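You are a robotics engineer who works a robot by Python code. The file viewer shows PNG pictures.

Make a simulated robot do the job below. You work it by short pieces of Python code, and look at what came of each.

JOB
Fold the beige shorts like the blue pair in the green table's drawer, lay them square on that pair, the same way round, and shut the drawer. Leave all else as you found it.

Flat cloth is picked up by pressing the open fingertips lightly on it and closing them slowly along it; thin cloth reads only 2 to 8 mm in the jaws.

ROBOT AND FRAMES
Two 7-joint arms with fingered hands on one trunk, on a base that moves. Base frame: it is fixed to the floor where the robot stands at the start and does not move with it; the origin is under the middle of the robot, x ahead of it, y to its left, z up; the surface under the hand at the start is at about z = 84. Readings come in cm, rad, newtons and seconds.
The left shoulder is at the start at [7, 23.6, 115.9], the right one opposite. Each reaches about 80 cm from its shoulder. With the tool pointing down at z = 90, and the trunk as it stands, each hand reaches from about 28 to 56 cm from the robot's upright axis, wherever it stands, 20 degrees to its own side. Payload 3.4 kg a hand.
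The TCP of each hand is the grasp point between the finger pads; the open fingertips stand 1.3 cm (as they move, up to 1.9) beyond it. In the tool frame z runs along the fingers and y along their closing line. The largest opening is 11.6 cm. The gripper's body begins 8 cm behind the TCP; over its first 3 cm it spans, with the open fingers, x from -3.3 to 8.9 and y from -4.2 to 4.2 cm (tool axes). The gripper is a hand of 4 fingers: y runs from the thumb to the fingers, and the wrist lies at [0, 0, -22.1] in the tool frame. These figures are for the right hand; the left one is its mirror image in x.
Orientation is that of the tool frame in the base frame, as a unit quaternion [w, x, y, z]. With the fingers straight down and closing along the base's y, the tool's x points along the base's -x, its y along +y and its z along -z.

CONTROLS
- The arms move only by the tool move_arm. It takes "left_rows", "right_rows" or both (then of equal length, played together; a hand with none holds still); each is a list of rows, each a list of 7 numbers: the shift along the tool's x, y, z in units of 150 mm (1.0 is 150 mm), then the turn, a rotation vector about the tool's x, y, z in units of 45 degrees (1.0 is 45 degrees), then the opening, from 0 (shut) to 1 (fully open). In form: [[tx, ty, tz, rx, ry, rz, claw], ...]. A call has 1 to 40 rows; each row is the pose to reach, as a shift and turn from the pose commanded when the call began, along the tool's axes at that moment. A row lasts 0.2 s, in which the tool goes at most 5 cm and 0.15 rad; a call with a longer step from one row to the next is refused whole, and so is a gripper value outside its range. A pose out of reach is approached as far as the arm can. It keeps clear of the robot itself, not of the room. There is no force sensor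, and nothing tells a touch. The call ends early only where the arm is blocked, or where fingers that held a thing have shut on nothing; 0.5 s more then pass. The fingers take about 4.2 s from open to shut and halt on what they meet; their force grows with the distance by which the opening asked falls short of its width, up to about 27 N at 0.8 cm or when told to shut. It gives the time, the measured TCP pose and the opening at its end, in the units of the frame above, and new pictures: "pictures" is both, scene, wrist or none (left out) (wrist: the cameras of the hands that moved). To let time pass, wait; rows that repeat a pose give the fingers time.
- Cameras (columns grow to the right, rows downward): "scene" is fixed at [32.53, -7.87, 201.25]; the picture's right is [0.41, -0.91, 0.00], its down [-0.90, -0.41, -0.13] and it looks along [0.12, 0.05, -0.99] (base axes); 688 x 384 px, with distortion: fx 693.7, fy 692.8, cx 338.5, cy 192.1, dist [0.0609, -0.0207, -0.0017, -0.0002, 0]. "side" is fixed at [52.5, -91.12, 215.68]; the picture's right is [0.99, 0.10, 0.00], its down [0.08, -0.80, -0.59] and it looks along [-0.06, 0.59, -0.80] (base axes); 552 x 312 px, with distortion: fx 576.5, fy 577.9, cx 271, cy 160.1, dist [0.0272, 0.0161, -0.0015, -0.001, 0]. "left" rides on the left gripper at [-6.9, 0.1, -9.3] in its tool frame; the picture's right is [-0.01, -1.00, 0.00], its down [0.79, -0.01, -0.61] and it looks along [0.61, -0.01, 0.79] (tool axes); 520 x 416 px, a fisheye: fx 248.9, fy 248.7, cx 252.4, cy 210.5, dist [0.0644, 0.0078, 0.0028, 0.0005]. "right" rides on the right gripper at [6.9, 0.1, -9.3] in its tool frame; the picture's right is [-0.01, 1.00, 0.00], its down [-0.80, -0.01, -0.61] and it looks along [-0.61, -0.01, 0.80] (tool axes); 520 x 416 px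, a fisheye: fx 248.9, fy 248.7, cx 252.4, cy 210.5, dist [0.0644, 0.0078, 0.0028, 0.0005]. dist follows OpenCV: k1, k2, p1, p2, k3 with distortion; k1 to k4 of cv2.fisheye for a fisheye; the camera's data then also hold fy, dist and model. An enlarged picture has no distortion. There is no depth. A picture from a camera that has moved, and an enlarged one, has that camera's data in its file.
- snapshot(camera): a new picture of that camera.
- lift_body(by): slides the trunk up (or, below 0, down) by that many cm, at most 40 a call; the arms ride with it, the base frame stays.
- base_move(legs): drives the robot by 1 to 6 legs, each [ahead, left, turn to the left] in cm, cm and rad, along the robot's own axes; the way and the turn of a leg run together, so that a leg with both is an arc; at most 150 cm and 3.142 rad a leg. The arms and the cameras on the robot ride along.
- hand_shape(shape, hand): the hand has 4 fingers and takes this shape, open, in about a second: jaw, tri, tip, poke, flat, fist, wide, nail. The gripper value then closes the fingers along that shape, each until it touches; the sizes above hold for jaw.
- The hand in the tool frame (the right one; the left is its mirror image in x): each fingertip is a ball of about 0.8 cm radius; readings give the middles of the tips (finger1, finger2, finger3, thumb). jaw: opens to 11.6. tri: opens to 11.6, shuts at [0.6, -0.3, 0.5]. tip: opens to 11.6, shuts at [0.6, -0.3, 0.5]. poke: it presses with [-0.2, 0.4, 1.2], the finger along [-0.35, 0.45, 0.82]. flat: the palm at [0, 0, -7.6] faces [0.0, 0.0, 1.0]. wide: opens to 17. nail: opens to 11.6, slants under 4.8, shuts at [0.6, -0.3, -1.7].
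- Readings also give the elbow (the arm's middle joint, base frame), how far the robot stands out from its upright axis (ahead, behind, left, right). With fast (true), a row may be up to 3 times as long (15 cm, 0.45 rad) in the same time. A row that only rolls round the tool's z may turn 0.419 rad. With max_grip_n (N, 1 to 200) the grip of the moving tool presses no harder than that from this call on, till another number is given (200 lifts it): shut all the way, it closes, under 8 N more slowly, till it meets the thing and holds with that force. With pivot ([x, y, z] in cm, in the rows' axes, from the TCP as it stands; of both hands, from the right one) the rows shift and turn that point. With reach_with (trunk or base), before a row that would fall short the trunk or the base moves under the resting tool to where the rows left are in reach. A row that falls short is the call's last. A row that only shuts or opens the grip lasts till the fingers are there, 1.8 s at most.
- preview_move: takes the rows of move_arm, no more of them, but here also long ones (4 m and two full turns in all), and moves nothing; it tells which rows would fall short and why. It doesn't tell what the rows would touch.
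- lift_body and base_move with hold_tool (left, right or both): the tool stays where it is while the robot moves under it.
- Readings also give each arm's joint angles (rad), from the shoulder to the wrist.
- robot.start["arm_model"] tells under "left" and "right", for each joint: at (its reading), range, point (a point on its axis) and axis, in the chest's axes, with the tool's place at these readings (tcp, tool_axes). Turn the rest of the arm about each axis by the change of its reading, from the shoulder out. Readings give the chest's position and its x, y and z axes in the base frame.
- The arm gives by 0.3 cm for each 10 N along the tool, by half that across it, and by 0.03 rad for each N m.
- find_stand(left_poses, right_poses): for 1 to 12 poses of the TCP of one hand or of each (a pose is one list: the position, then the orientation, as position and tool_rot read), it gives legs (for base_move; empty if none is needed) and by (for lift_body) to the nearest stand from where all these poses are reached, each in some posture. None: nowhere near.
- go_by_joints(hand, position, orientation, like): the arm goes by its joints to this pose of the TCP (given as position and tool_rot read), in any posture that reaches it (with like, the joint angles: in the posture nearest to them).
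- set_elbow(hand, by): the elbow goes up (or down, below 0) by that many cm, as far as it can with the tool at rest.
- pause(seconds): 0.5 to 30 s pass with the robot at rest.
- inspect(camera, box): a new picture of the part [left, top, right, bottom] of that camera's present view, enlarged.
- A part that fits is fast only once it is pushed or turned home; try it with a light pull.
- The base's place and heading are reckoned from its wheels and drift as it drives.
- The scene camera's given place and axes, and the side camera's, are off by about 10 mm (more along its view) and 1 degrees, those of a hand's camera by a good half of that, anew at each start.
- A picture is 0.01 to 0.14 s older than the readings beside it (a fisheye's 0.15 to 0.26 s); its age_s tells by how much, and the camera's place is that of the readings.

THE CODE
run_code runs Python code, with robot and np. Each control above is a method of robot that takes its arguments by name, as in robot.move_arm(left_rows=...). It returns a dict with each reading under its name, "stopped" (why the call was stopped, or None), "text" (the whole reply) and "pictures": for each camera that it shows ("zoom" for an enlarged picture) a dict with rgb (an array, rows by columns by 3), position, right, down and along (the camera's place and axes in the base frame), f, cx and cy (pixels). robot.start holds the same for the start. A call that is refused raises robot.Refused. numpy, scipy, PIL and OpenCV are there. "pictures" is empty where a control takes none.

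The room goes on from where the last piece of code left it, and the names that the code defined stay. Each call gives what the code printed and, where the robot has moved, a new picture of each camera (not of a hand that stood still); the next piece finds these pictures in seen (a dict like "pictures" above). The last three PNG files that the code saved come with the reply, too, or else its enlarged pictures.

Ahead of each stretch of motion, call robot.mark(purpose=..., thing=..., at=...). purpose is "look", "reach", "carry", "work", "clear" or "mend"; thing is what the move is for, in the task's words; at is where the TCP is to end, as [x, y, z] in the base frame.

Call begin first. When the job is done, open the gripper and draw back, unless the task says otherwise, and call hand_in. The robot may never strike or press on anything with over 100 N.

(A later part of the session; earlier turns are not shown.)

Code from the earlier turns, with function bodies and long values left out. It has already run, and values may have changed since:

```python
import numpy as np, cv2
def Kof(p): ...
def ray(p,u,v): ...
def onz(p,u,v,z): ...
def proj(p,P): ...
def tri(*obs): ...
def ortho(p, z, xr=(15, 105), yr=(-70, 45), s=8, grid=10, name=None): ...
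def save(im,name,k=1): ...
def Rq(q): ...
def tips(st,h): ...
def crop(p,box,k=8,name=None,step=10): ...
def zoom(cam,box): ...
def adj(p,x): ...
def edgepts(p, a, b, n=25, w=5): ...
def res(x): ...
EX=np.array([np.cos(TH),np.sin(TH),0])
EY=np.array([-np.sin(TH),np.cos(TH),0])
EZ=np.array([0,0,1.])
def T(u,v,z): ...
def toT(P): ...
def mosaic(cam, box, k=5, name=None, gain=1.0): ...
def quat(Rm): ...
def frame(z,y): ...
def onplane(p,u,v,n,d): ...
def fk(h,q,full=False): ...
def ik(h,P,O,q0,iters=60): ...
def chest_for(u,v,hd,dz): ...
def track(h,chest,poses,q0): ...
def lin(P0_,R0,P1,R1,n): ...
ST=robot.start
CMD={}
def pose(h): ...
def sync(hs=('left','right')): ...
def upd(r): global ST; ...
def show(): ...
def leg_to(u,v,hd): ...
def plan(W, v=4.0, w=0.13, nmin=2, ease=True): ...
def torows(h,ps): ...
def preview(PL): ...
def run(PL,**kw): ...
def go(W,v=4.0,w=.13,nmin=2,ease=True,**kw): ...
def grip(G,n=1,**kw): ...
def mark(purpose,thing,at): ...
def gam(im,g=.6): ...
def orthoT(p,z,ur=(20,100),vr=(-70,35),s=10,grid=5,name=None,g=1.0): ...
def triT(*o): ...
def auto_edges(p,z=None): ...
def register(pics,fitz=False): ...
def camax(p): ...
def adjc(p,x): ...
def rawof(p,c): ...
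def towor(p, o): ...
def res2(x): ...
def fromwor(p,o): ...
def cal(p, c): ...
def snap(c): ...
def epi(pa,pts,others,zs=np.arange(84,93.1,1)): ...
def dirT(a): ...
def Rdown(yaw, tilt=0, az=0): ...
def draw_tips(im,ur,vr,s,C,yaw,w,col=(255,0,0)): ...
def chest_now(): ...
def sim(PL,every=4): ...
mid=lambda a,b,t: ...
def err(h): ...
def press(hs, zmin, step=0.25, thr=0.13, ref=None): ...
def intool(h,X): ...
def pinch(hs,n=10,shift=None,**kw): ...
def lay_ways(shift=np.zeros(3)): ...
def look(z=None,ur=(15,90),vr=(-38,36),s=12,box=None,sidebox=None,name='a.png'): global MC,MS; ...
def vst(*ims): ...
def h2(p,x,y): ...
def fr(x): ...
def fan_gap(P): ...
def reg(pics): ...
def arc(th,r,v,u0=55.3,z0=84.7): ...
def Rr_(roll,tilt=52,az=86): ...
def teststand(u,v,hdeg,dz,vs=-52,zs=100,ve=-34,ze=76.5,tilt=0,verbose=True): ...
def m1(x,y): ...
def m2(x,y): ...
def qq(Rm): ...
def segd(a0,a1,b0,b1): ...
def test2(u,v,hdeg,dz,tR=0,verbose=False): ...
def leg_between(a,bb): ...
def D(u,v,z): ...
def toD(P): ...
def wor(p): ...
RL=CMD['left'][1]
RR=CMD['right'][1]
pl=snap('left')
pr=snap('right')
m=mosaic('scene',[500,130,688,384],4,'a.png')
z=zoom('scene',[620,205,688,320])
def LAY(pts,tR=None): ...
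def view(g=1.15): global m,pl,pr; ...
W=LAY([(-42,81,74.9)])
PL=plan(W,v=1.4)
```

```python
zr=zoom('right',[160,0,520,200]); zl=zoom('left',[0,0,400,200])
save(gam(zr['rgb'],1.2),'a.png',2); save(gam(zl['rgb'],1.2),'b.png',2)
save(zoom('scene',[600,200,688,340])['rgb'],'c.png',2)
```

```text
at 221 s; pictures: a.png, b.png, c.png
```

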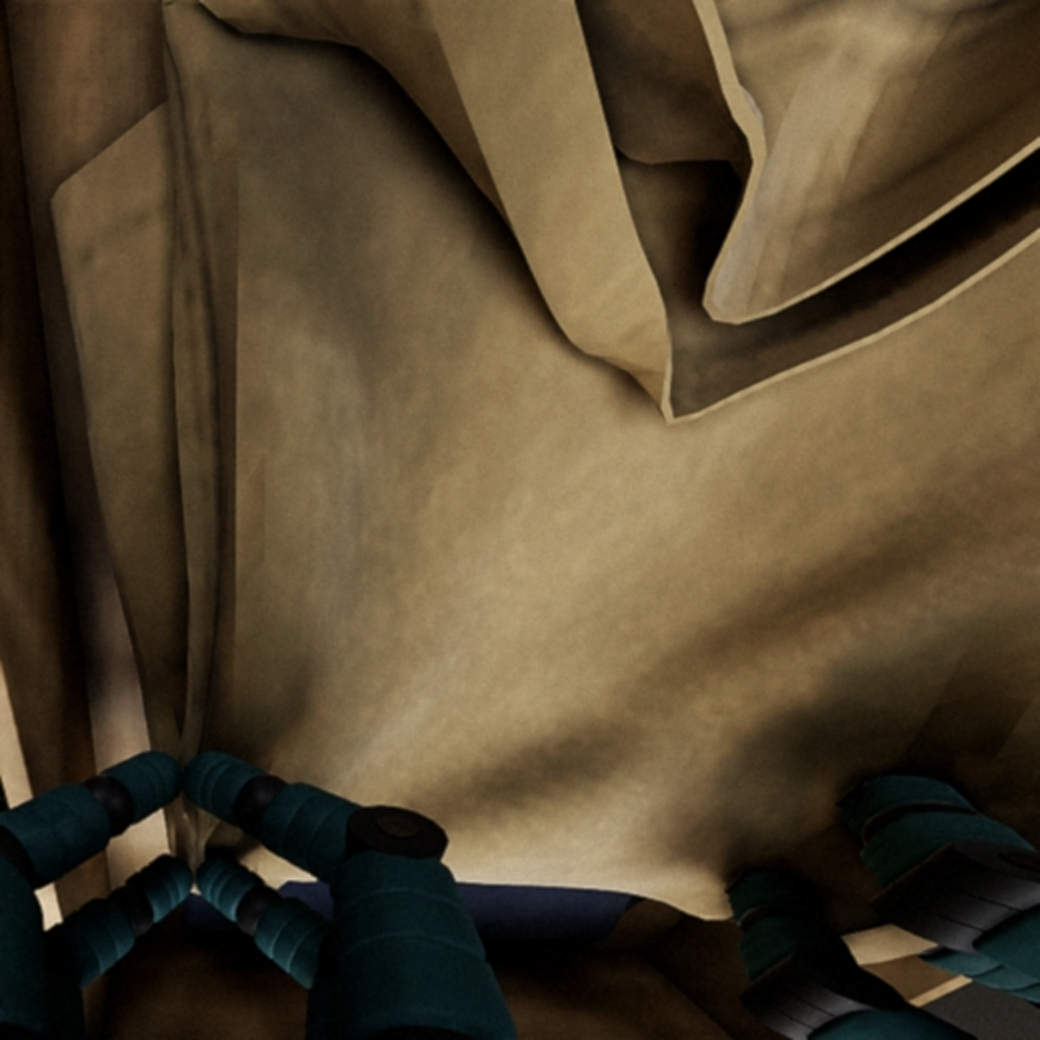

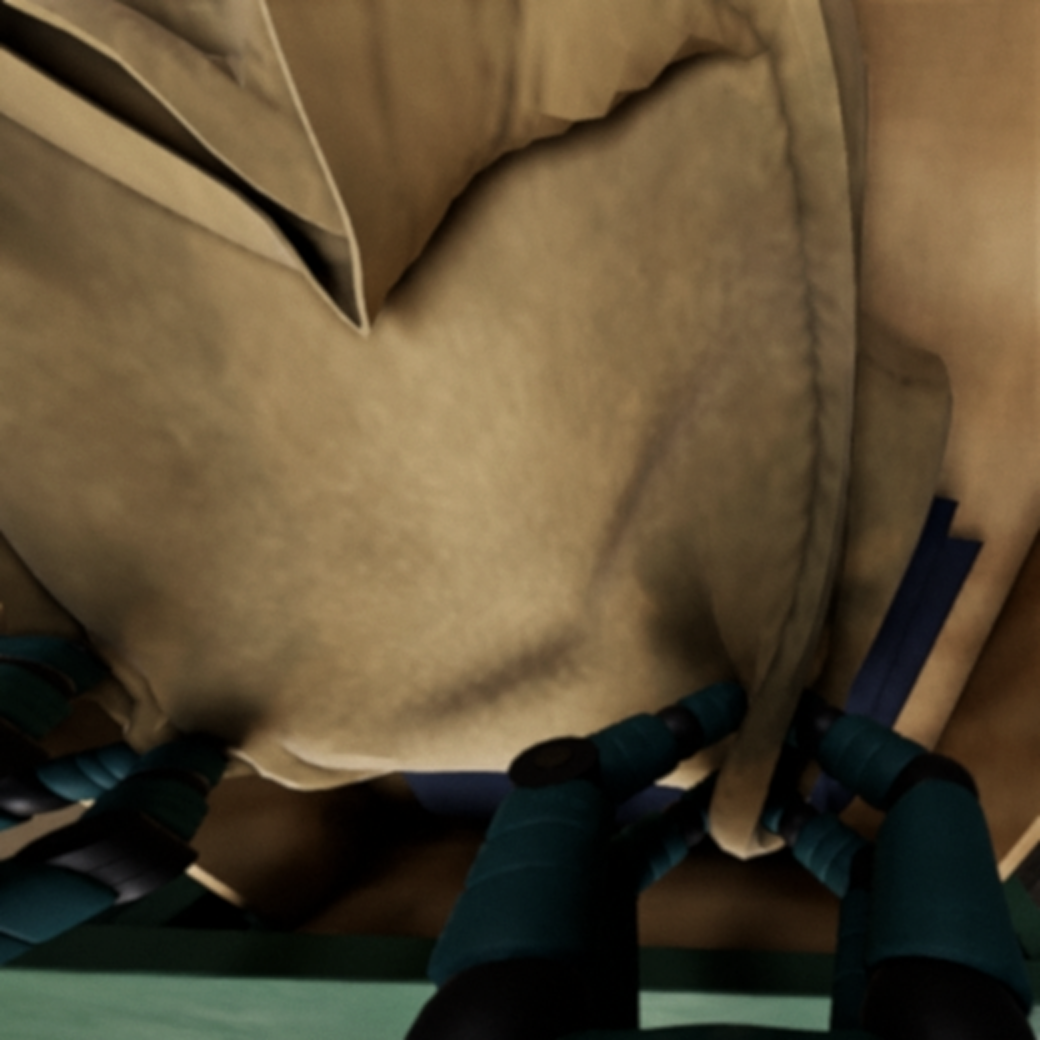

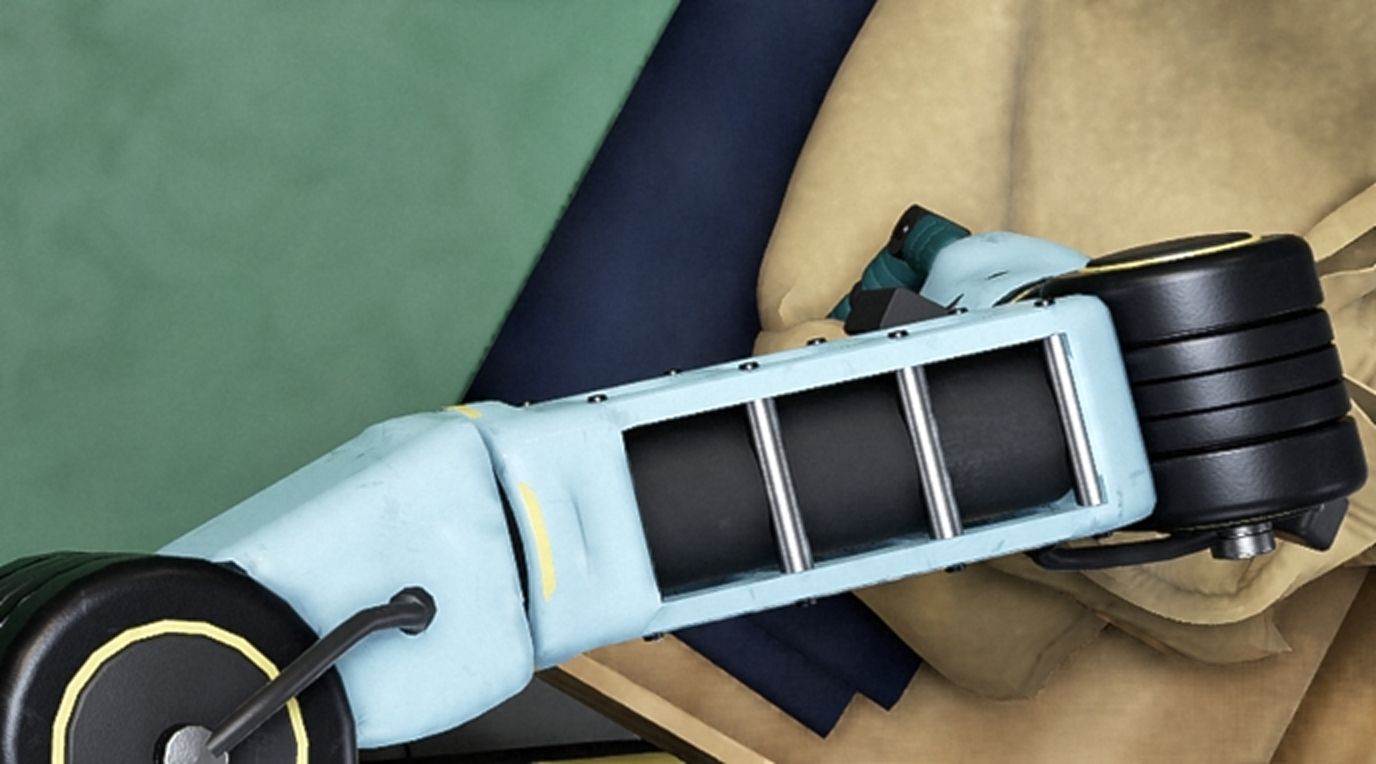

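```python
zrc=cal(zr,'right'); zlc=cal(zl,'left')
def triD(*o):
    X,e=tri(*[x for x in o]) if False else (None,None)
def triD(*o):
    r=triT(*o); return toD(T(*r[0])).round(1).tolist(), r[1]
print('V tip',triD((zrc,672/2,418/2),(zlc,365/2,333/2)))
print('inner V',triD((zrc,712/2,315/2),(zlc,345/2,236/2)))
print('far hem corner',[toD(onz(zrc,52/2,195/2,z)).round(1).tolist() for z in (74,76)])
print('far waist',[toD(onz(zrc,165/2,10/2,z)).round(1).tolist() for z in (75,77,79)])
print('near hem corner',[toD(onz(zlc,942/2,355/2,z)).round(1).tolist() for z in (74,76)])
print('blue hem corners',[toD(onz(zlc,x/2,y/2,73.6)).round(1).tolist() for x,y in ((957,502),(982,542))])
print('scene pts',[toD(onz(m,*p,75)).round(1).tolist() for p in ((497,787),(684,754),(296,520),(350,345),(440,185),(520,120))])
for cam,box,n in (('right',[200,0,520,60],'a.png'),('left',[0,0,330,60],'b.png')):
    z=zoom(cam,box); save(gam(z['rgb'],1.2),n,2)
```

```text
V tip ([64.3, -51.5, 77.7], 0.03)
inner V ([64.3, -53.1, 77.2], 0.05)
far hem corner [[78.8, -55.4, 74.0], [78.3, -54.6, 76.0]]
far waist [[76.0, -57.1, 75.0], [75.9, -56.0, 77.0], [75.8, -55.0, 79.0]]
near hem corner [[49.0, -53.0, 74.0], [49.7, -52.5, 76.0]]
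blue hem corners [[46.7, -49.3, 73.6], [45.1, -48.0, 73.6]]
scene pts [[50.0, -53.1, 75.0], [55.5, -59.7, 75.0], [56.0, -39.6, 75.0], [64.4, -38.0, 75.0], [73.1, -38.1, 75.0], [77.6, -39.9, 75.0]]
at 221 s; pictures: a.png, b.png
```

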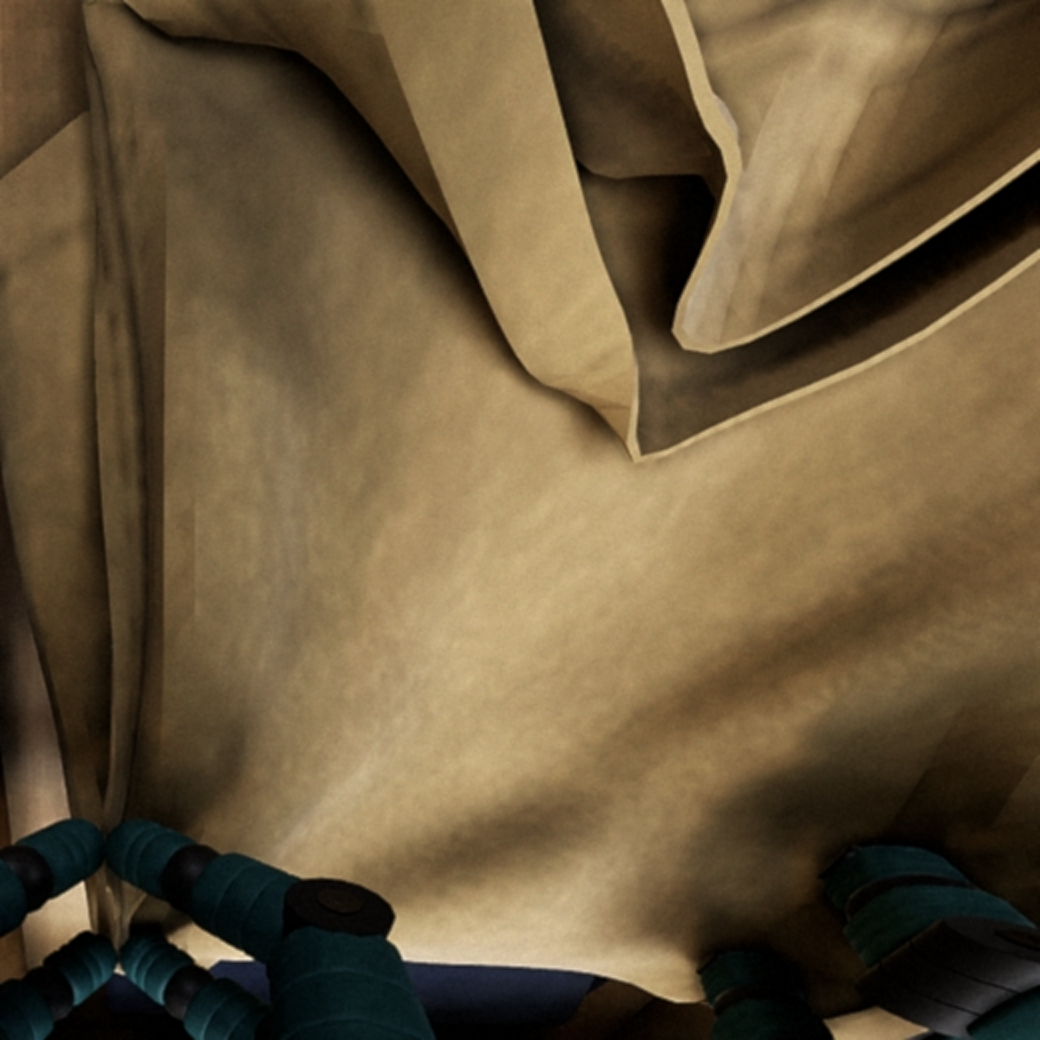

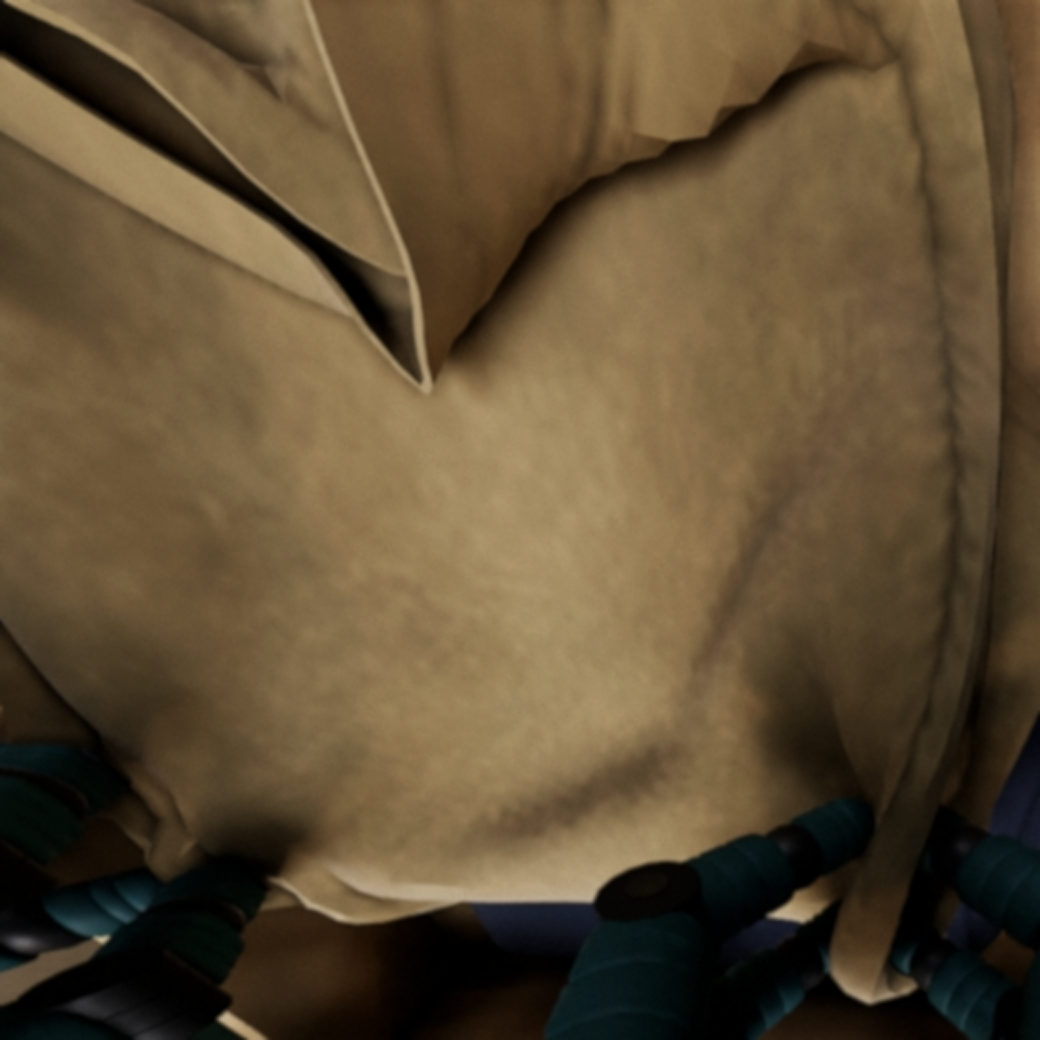

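```python
W=LAY([(-43,89,74.9)])
PL=plan(W,v=2); 
mark('mend','beige shorts: let the curled waistband fall open',D(74.9,-43,89))
run(PL); show(); print(ST['stopped'])
def view2(g=1.2):
    global pl,pr,m,zl,zr
    zr=cal(zoom('right',[160,0,520,200]),'right'); zl=cal(zoom('left',[0,0,400,200]),'left')
    save(gam(np.hstack([zl['rgb'],zr['rgb']]),g),'c.png',1.8)
    m=mosaic('scene',[500,130,688,384],4,'a.png')
view2()
```

```text
left T [ 55.76 -44.42  88.95] cmd-err [-0.05 -0.   -0.05] rot-err 0.0 w 1.4 q [1.73, 0.3, -1.62, 1.78, -1.42, 1.53, -2.22] elb [ 34. -23. 112.]
right T [ 76.28 -44.64  89.02] cmd-err [-0.03  0.1   0.02] rot-err 0.002 w 1.33 q [1.8, 0.41, -1.83, 1.22, 1.82, -1.49, -1.8] elb [ 67. -74. 113.]
base [ 21.6 -65.5] 0.589 chest z 107.79 t 222.4
None
at 223 s; pictures: scene, right, left, side, c.png, a.png
```

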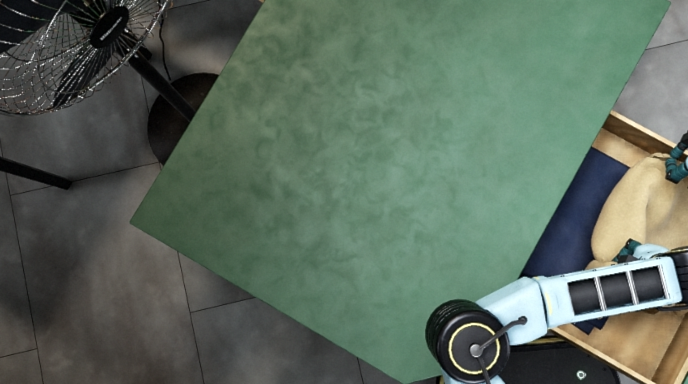

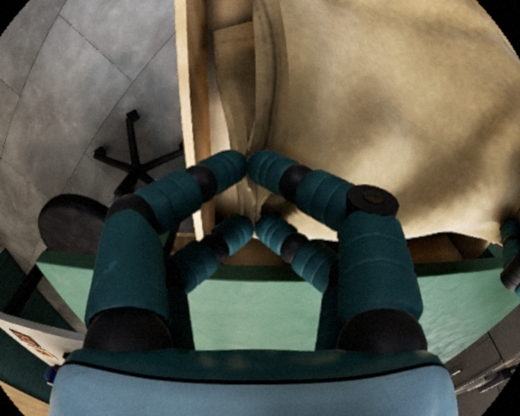

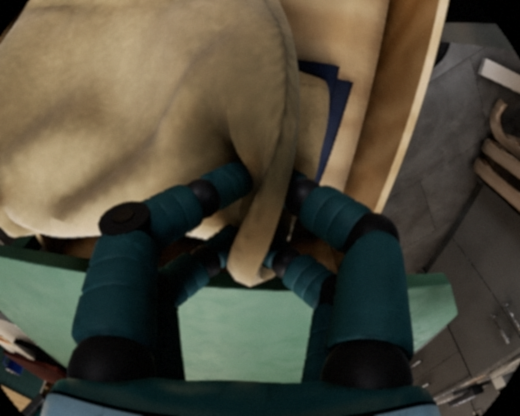

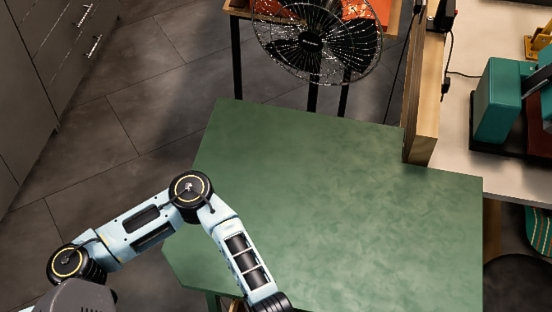

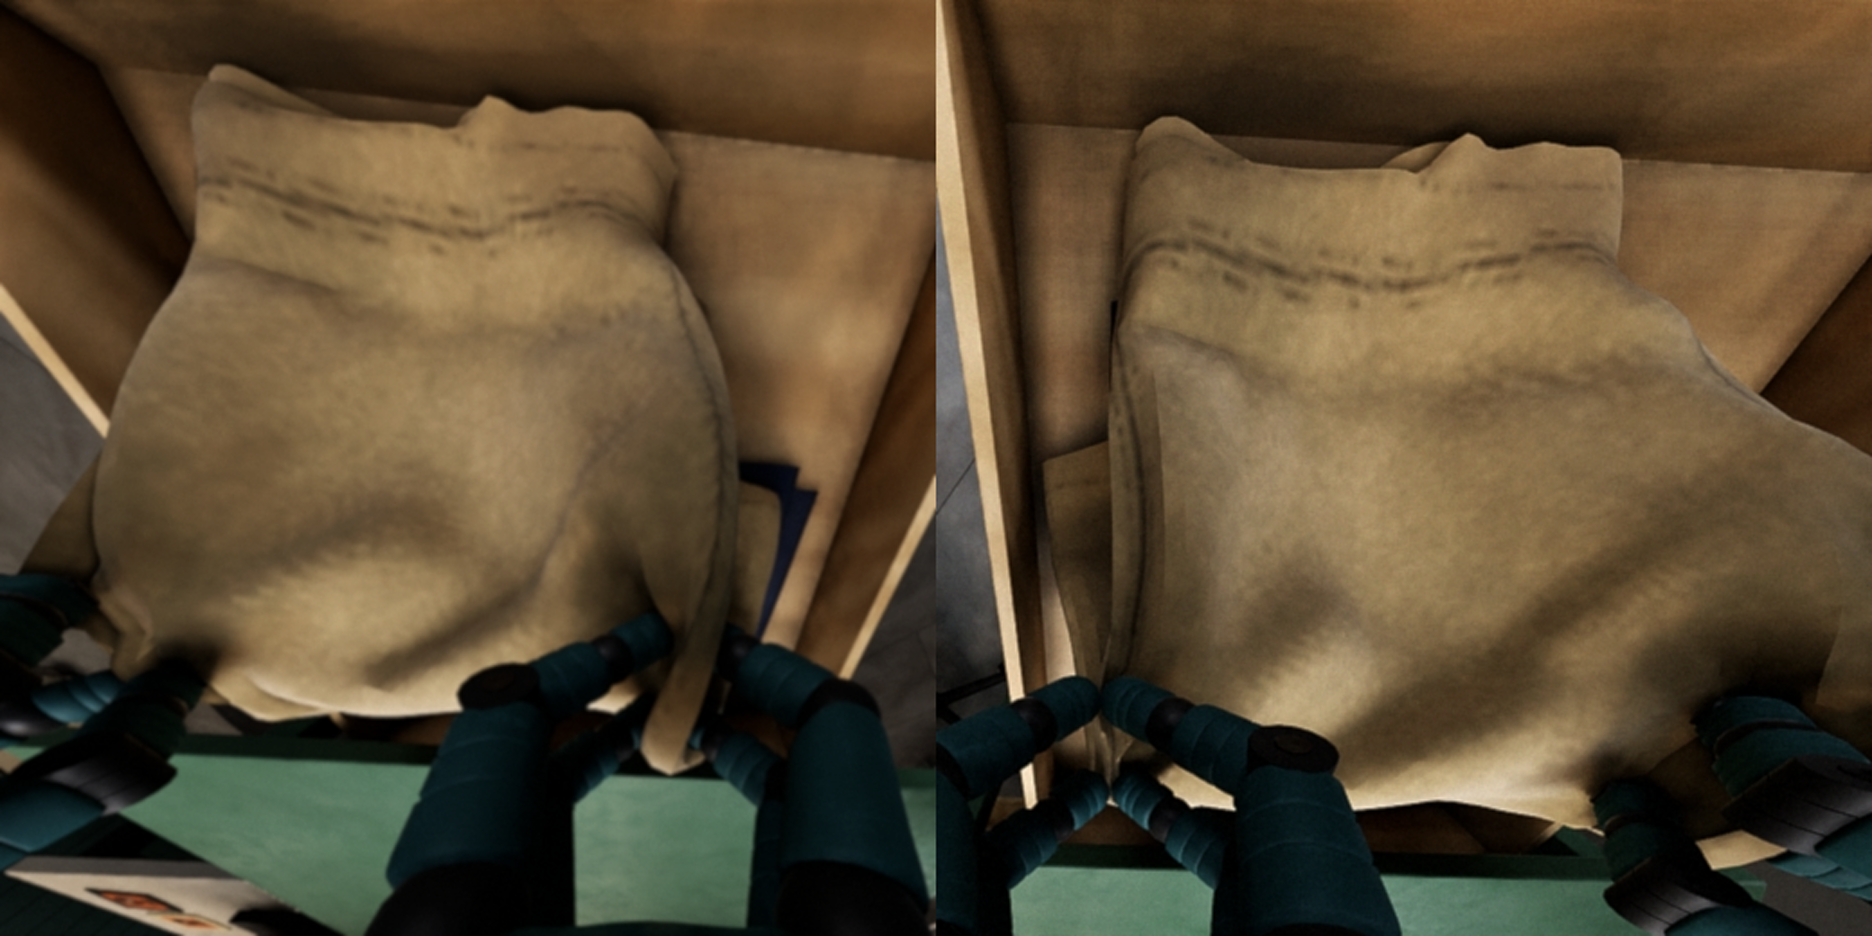

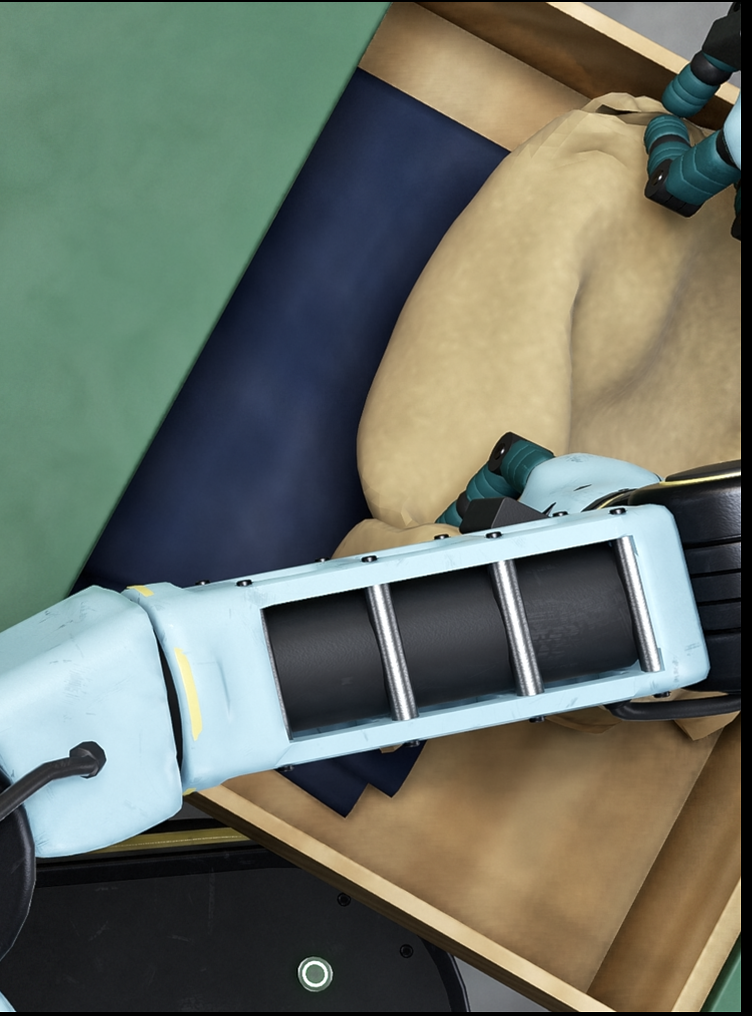

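```python
def L_(x,y): return (zl,x/1.8,y/1.8)
def R_(x,y): return (zr,(x-936)/1.8,y/1.8)
print('waist far',triD(L_(222,65),R_(1170,117)))
print('waist pleat',triD(L_(490,96),R_(1468,134)))
print('waist near',triD(L_(635,113),R_(1617,149)))
print('mid',triD(L_(457,127),R_(1415,172)))
print('near hem',[toD(onz(*L_(778,492),z)).round(1).tolist() for z in (74.5,76)])
print('far hem',[toD(onz(*R_(1044,462),z)).round(1).tolist() for z in (74,76)])
print('blue corner',toD(onz(*R_(1112,302),74)).round(1), 'floor corner',toD(onz(*R_(1007,123),73)).round(1))
print('blue hem corners',[toD(onz(*L_(x,y),73.6)).round(1).tolist() for x,y in ((798,466),(817,491))])
```

```text
waist far ([73.4, -60.8, 74.3], 0.08)
waist pleat ([62.8, -60.4, 75.2], 0.07)
waist near ([57.2, -60.4, 75.1], 0.0)
mid ([64.3, -59.6, 75.2], 0.05)
near hem [[47.9, -47.9, 74.5], [48.3, -48.1, 76.0]]
far hem [[78.7, -51.1, 74.0], [78.5, -51.0, 76.0]]
blue corner [ 75.3 -56.6  74. ] floor corner [ 79.6 -61.1  73. ]
blue hem corners [[46.7, -49.4, 73.6], [45.0, -48.1, 73.6]]
at 223 s; pictures: none, as the robot has not moved
```

```python
print('table top edge',[toD(onz(*q,83.85)).round(2).tolist() for q in (R_(1450,872),R_(1180,877),L_(650,778),L_(350,757))])
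print('table low edge',[toD(onz(*q,81.7)).round(2).tolist() for q in (R_(1450,852),L_(800,767))])
print('far rim',[toD(onz(*q,81)).round(2).tolist() for q in (R_(1000,470),R_(1020,640))])
RLe=Rdown(2.3,16,52); RRe=Rdown(181.3,16,52)
def mR(t): return (mid(RL,RLe,t),mid(RR,RRe,t))
W=LAY([(-39.3,86,74.7,mR(.4)),(-35.8,82,74.4,mR(.8)),(-33.6,78.4,74.2,mR(1))])
PL=plan(W,v=1.3); preview(PL); sim(PL,4)
```

```text
table top edge [[51.13, -30.05, 83.85], [69.49, -28.77, 83.85], [55.29, -29.32, 83.85], [77.02, -30.2, 83.85]]
table low edge [[49.16, -29.58, 81.7], [42.69, -28.74, 81.7]]
far rim [[79.48, -50.43, 81.0], [79.45, -43.88, 81.0]]
every row is in reach
left fingertips at the last pose, as now bent (base frame): [[51.0, -43.3, 78.0], [51.5, -39.6, 78.7], [50.0, -39.4, 78.5], [49.4, -43.1, 77.6]]
right fingertips at the last pose, as now bent (base frame): [[70.3, -45.9, 77.8], [70.3, -42.2, 78.4], [71.9, -42.4, 78.7], [71.9, -46.0, 78.0]]
left 3 [ 56. -41.  86.] [ 1.72  0.36 -1.7   1.84 -1.55  1.49 -2.22] err 0.0 elb [ 33. -22. 111.] 40
left 7 [ 55. -38.  83.] [ 1.7   0.43 -1.79  1.91 -1.72  1.42 -2.19] err 0.0 elb [ 31. -20. 110.] 38
left 11 [ 55. -35.  79.] [ 1.65  0.47 -1.89  1.93 -1.88  1.35 -2.17] err 0.0 elb [ 31. -20. 109.] 38
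left 12 [ 55. -35.  78.] [ 1.64  0.47 -1.9   1.93 -1.89  1.34 -2.16] err 0.01 elb [ 31. -20. 109.] 38
right 3 [ 76. -42.  86.] [ 1.75  0.36 -1.84  1.2   1.76 -1.36 -1.77] err 0.0 elb [ 67. -72. 112.] 51
right 7 [ 76. -38.  83.] [ 1.68  0.3  -1.87  1.18  1.67 -1.2  -1.7 ] err 0.0 elb [ 66. -71. 110.] 51
right 11 [ 76. -36.  79.] [ 1.61  0.23 -1.9   1.12  1.59 -1.07 -1.66] err 0.02 elb [ 66. -69. 108.] 52
right 12 [ 76. -35.  78.] [ 1.6   0.22 -1.9   1.11  1.58 -1.06 -1.65] err 0.01 elb [ 66. -69. 108.] 52
at 223 s; pictures: scene, side
```

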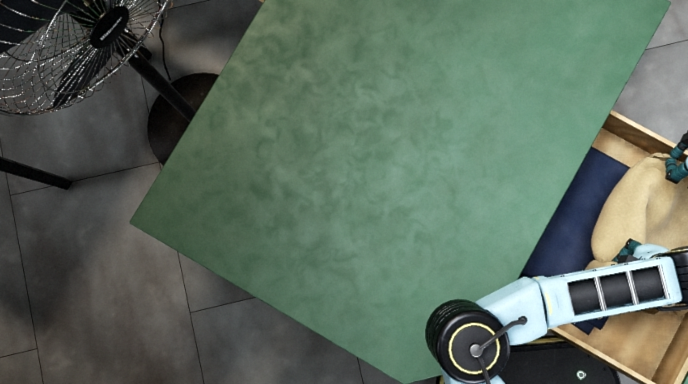

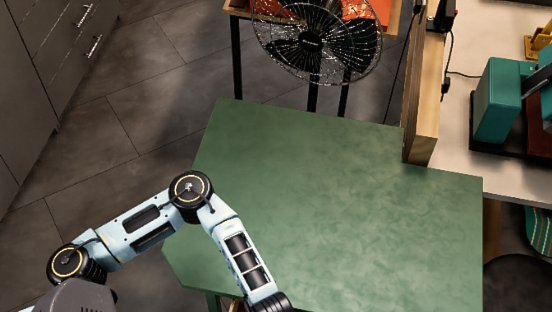

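```python
mark('carry','beige shorts onto the blue pair',D(74.2,-33.6,78.4))
run(PL); show(); print(ST['stopped'])
view2()
pl=snap('left'); pr=snap('right')
save(gam(np.hstack([pl['rgb'],pr['rgb']]),1.3),'b.png',1.8)
```

```text
left T [ 55.14 -34.93  78.39] cmd-err [-0.12  0.07 -0.01] rot-err 0.004 w 1.4 q [1.66, 0.47, -1.91, 1.95, -1.89, 1.33, -2.14] elb [ 30. -20. 109.]
right T [ 75.66 -35.23  78.4 ] cmd-err [-0.1  0.1  0. ] rot-err 0.001 w 1.33 q [1.61, 0.22, -1.92, 1.13, 1.59, -1.05, -1.63] elb [ 66. -69. 108.]
base [ 21.6 -65.5] 0.589 chest z 107.79 t 227.0
None
at 228 s; pictures: scene, right, left, side, c.png, a.png, b.png
```

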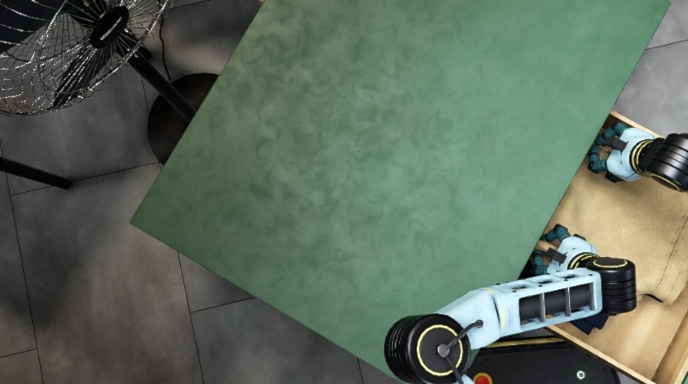

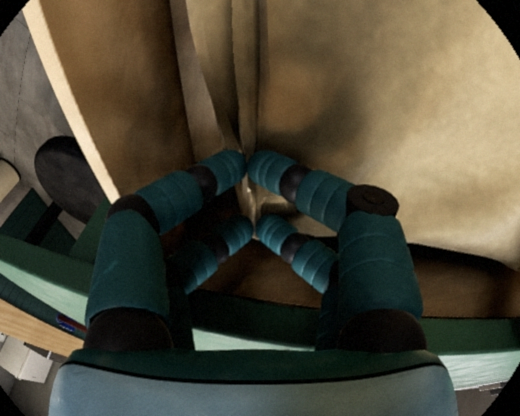

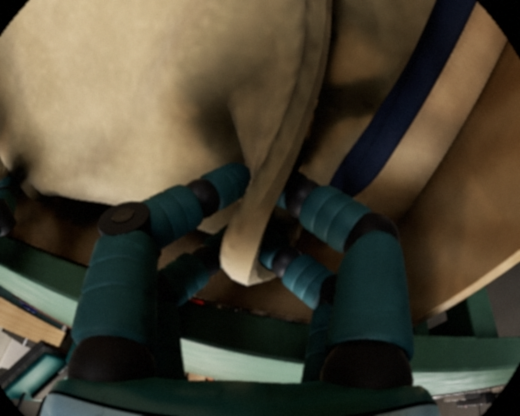

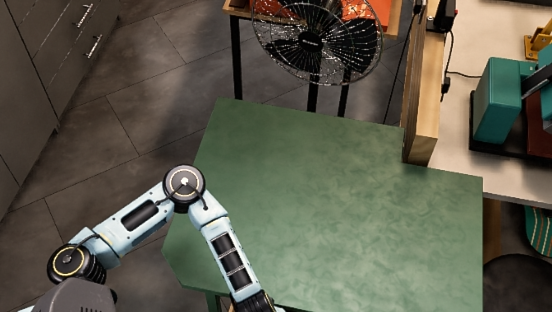

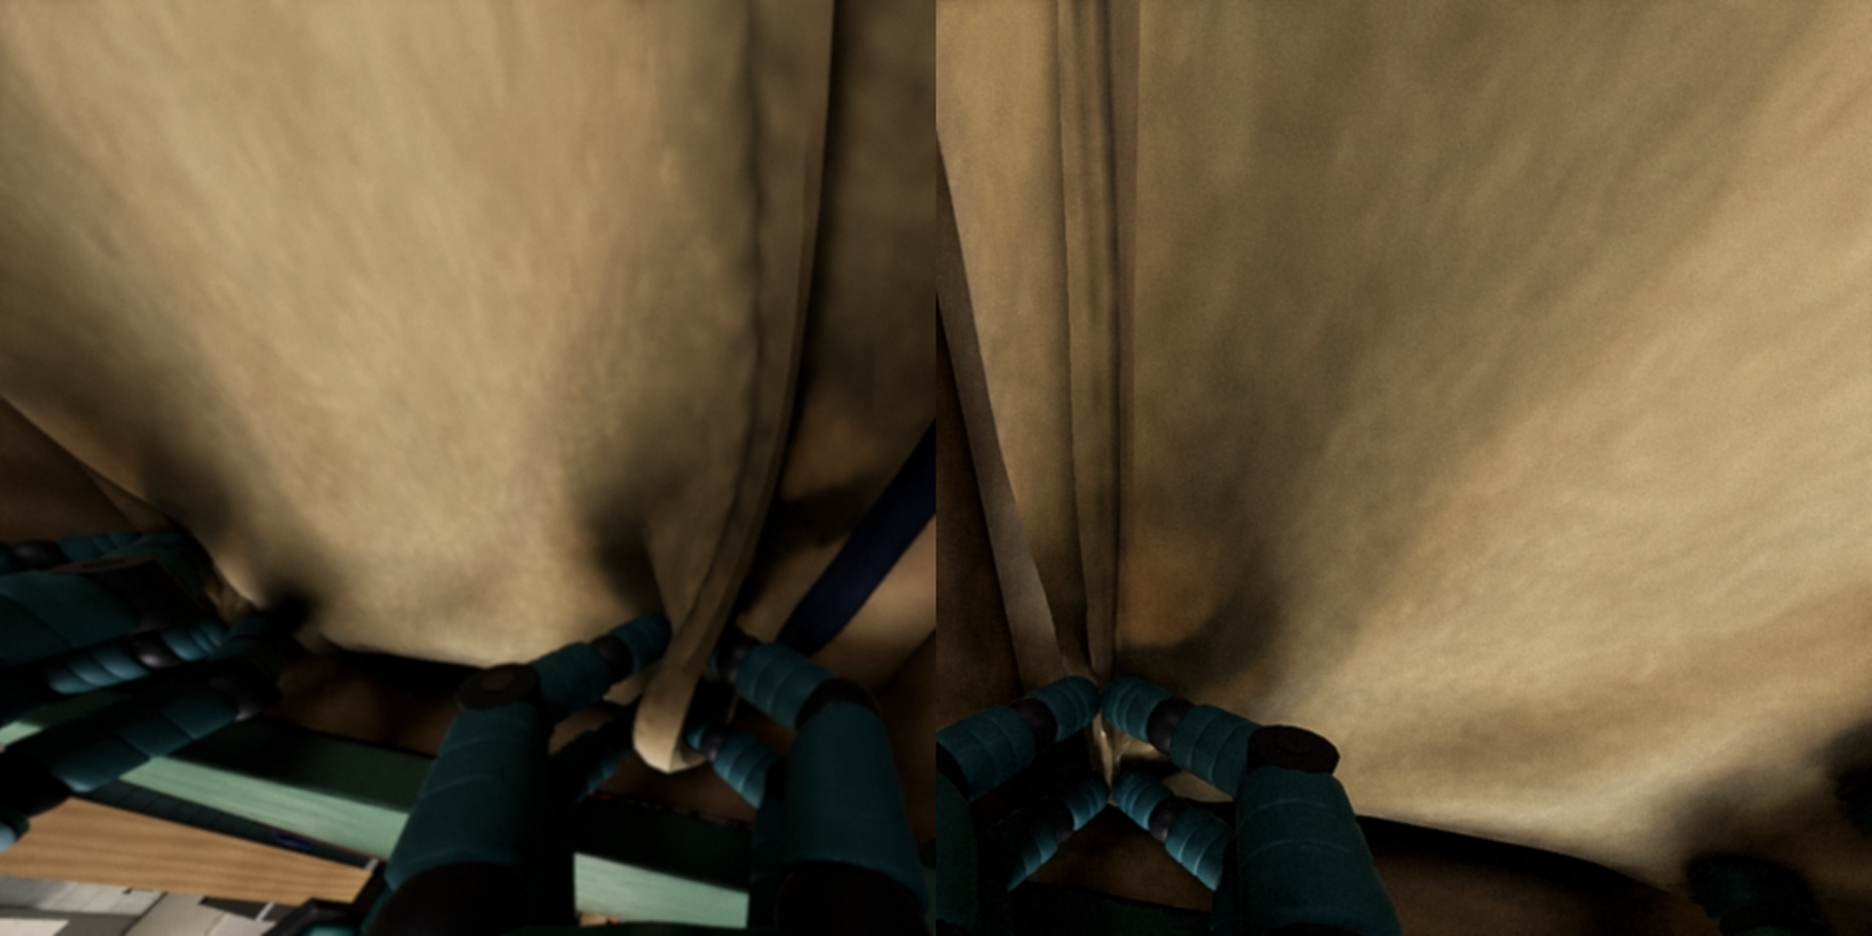

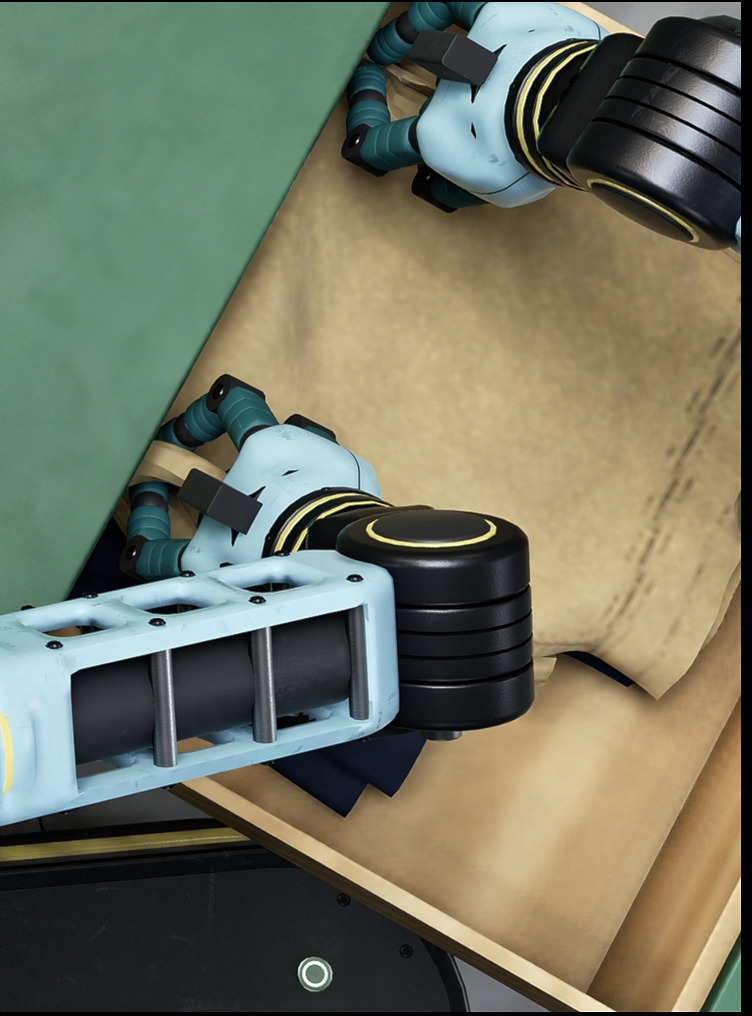

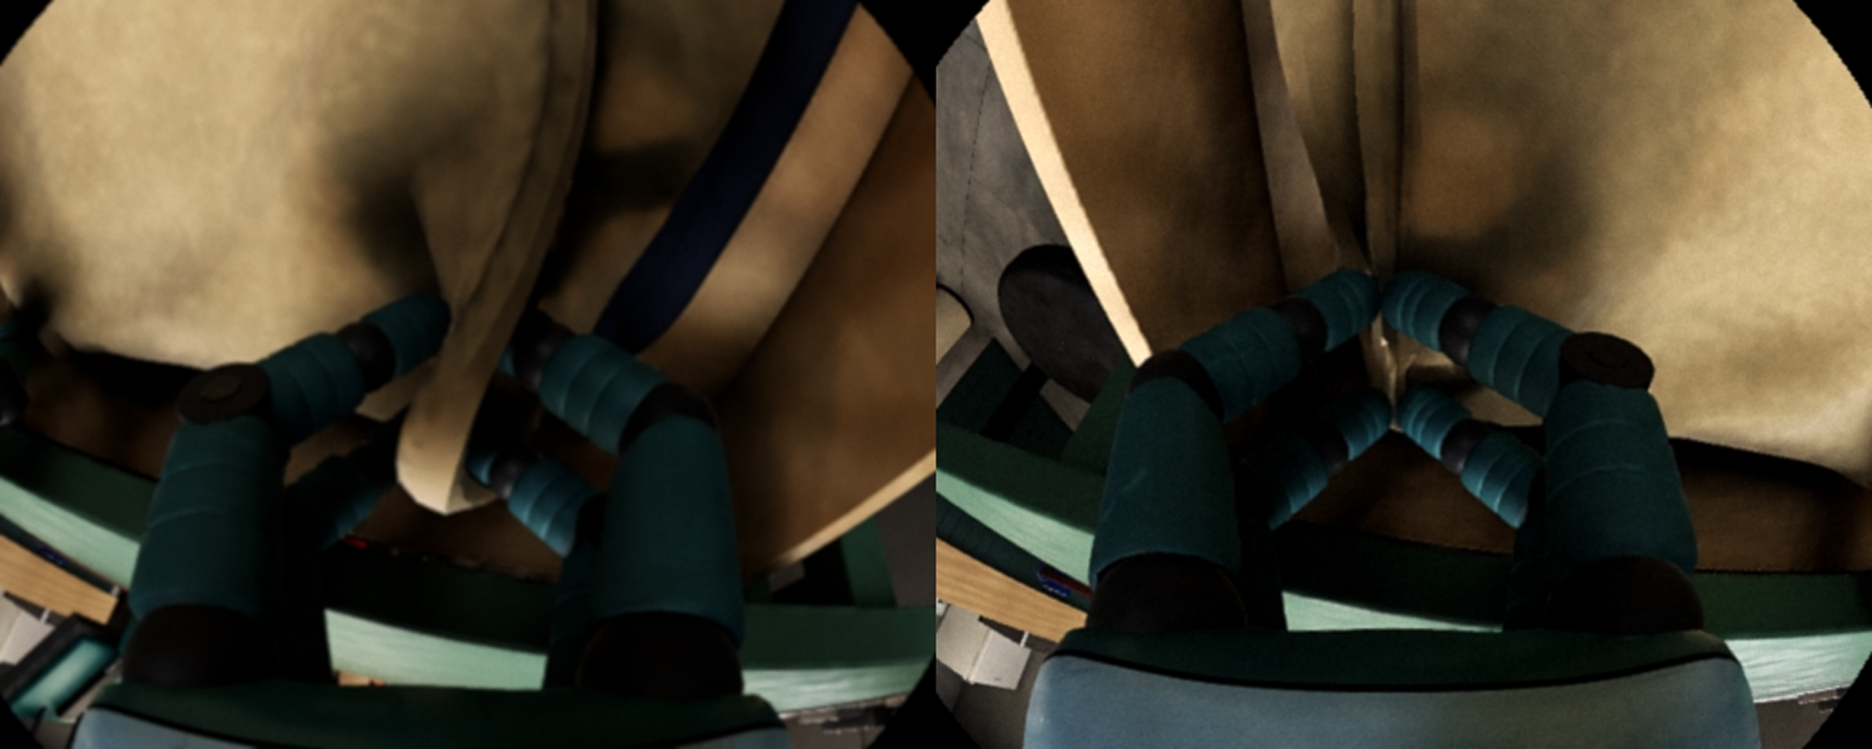

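```python
print('waist',[toD(onz(m,*p,75.5)).round(1).tolist() for p in ((660,698),(738,565))],'stitch',[toD(onz(m,*p,75.5)).round(1).tolist() for p in ((610,630),(738,330))])
PL0,PR0=CMD['left'][0].copy(),CMD['right'][0].copy()
RL2=Rdown(2.3,13.5,72)
PLn={'left':[],'right':[]}
n=10
for i in range(1,n+1):
    t=i/n; s=max(0,(i-2)/(n-2)); s=s*s*(3-2*s)
    PLn['left'].append((PL0-3.4*s*EX+0.3*s*EZ-0.2*s*EY,mid(RLe,RL2,s),min(.36,.045*i)))
    PLn['right'].append((PR0-0.5*s*EX+0.5*s*EZ,RRe,min(.27,.045*i)))
mark('clear','beige shorts: let go',PLn['left'][-1][0])
run(PLn); show(); print(ST['stopped'])
pl=snap('left'); pr=snap('right')
save(gam(np.hstack([pl['rgb'],pr['rgb']]),1.4),'b.png',1.8)
m=mosaic('scene',[500,130,688,384],4,'a.png')
```

```text
waist [[57.1, -57.4, 75.5], [64.2, -57.7, 75.5]] stitch [[58.7, -54.1, 75.5], [73.8, -52.9, 75.5]]
left T [ 51.81 -35.14  78.69] cmd-err [-0.05  0.07 -0.01] rot-err 0.002 w 4.0 q [1.68, 0.5, -1.91, 2.01, -1.81, 1.4, -2.15] elb [ 30. -19. 110.]
right T [ 75.2  -35.26  78.86] cmd-err [-0.06  0.07 -0.04] rot-err 0.001 w 3.13 q [1.62, 0.23, -1.92, 1.16, 1.58, -1.06, -1.61] elb [ 66. -69. 108.]
base [ 21.6 -65.5] 0.589 chest z 107.79 t 230.3
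None
at 230 s; pictures: scene, right, left, side, b.png, a.png
```

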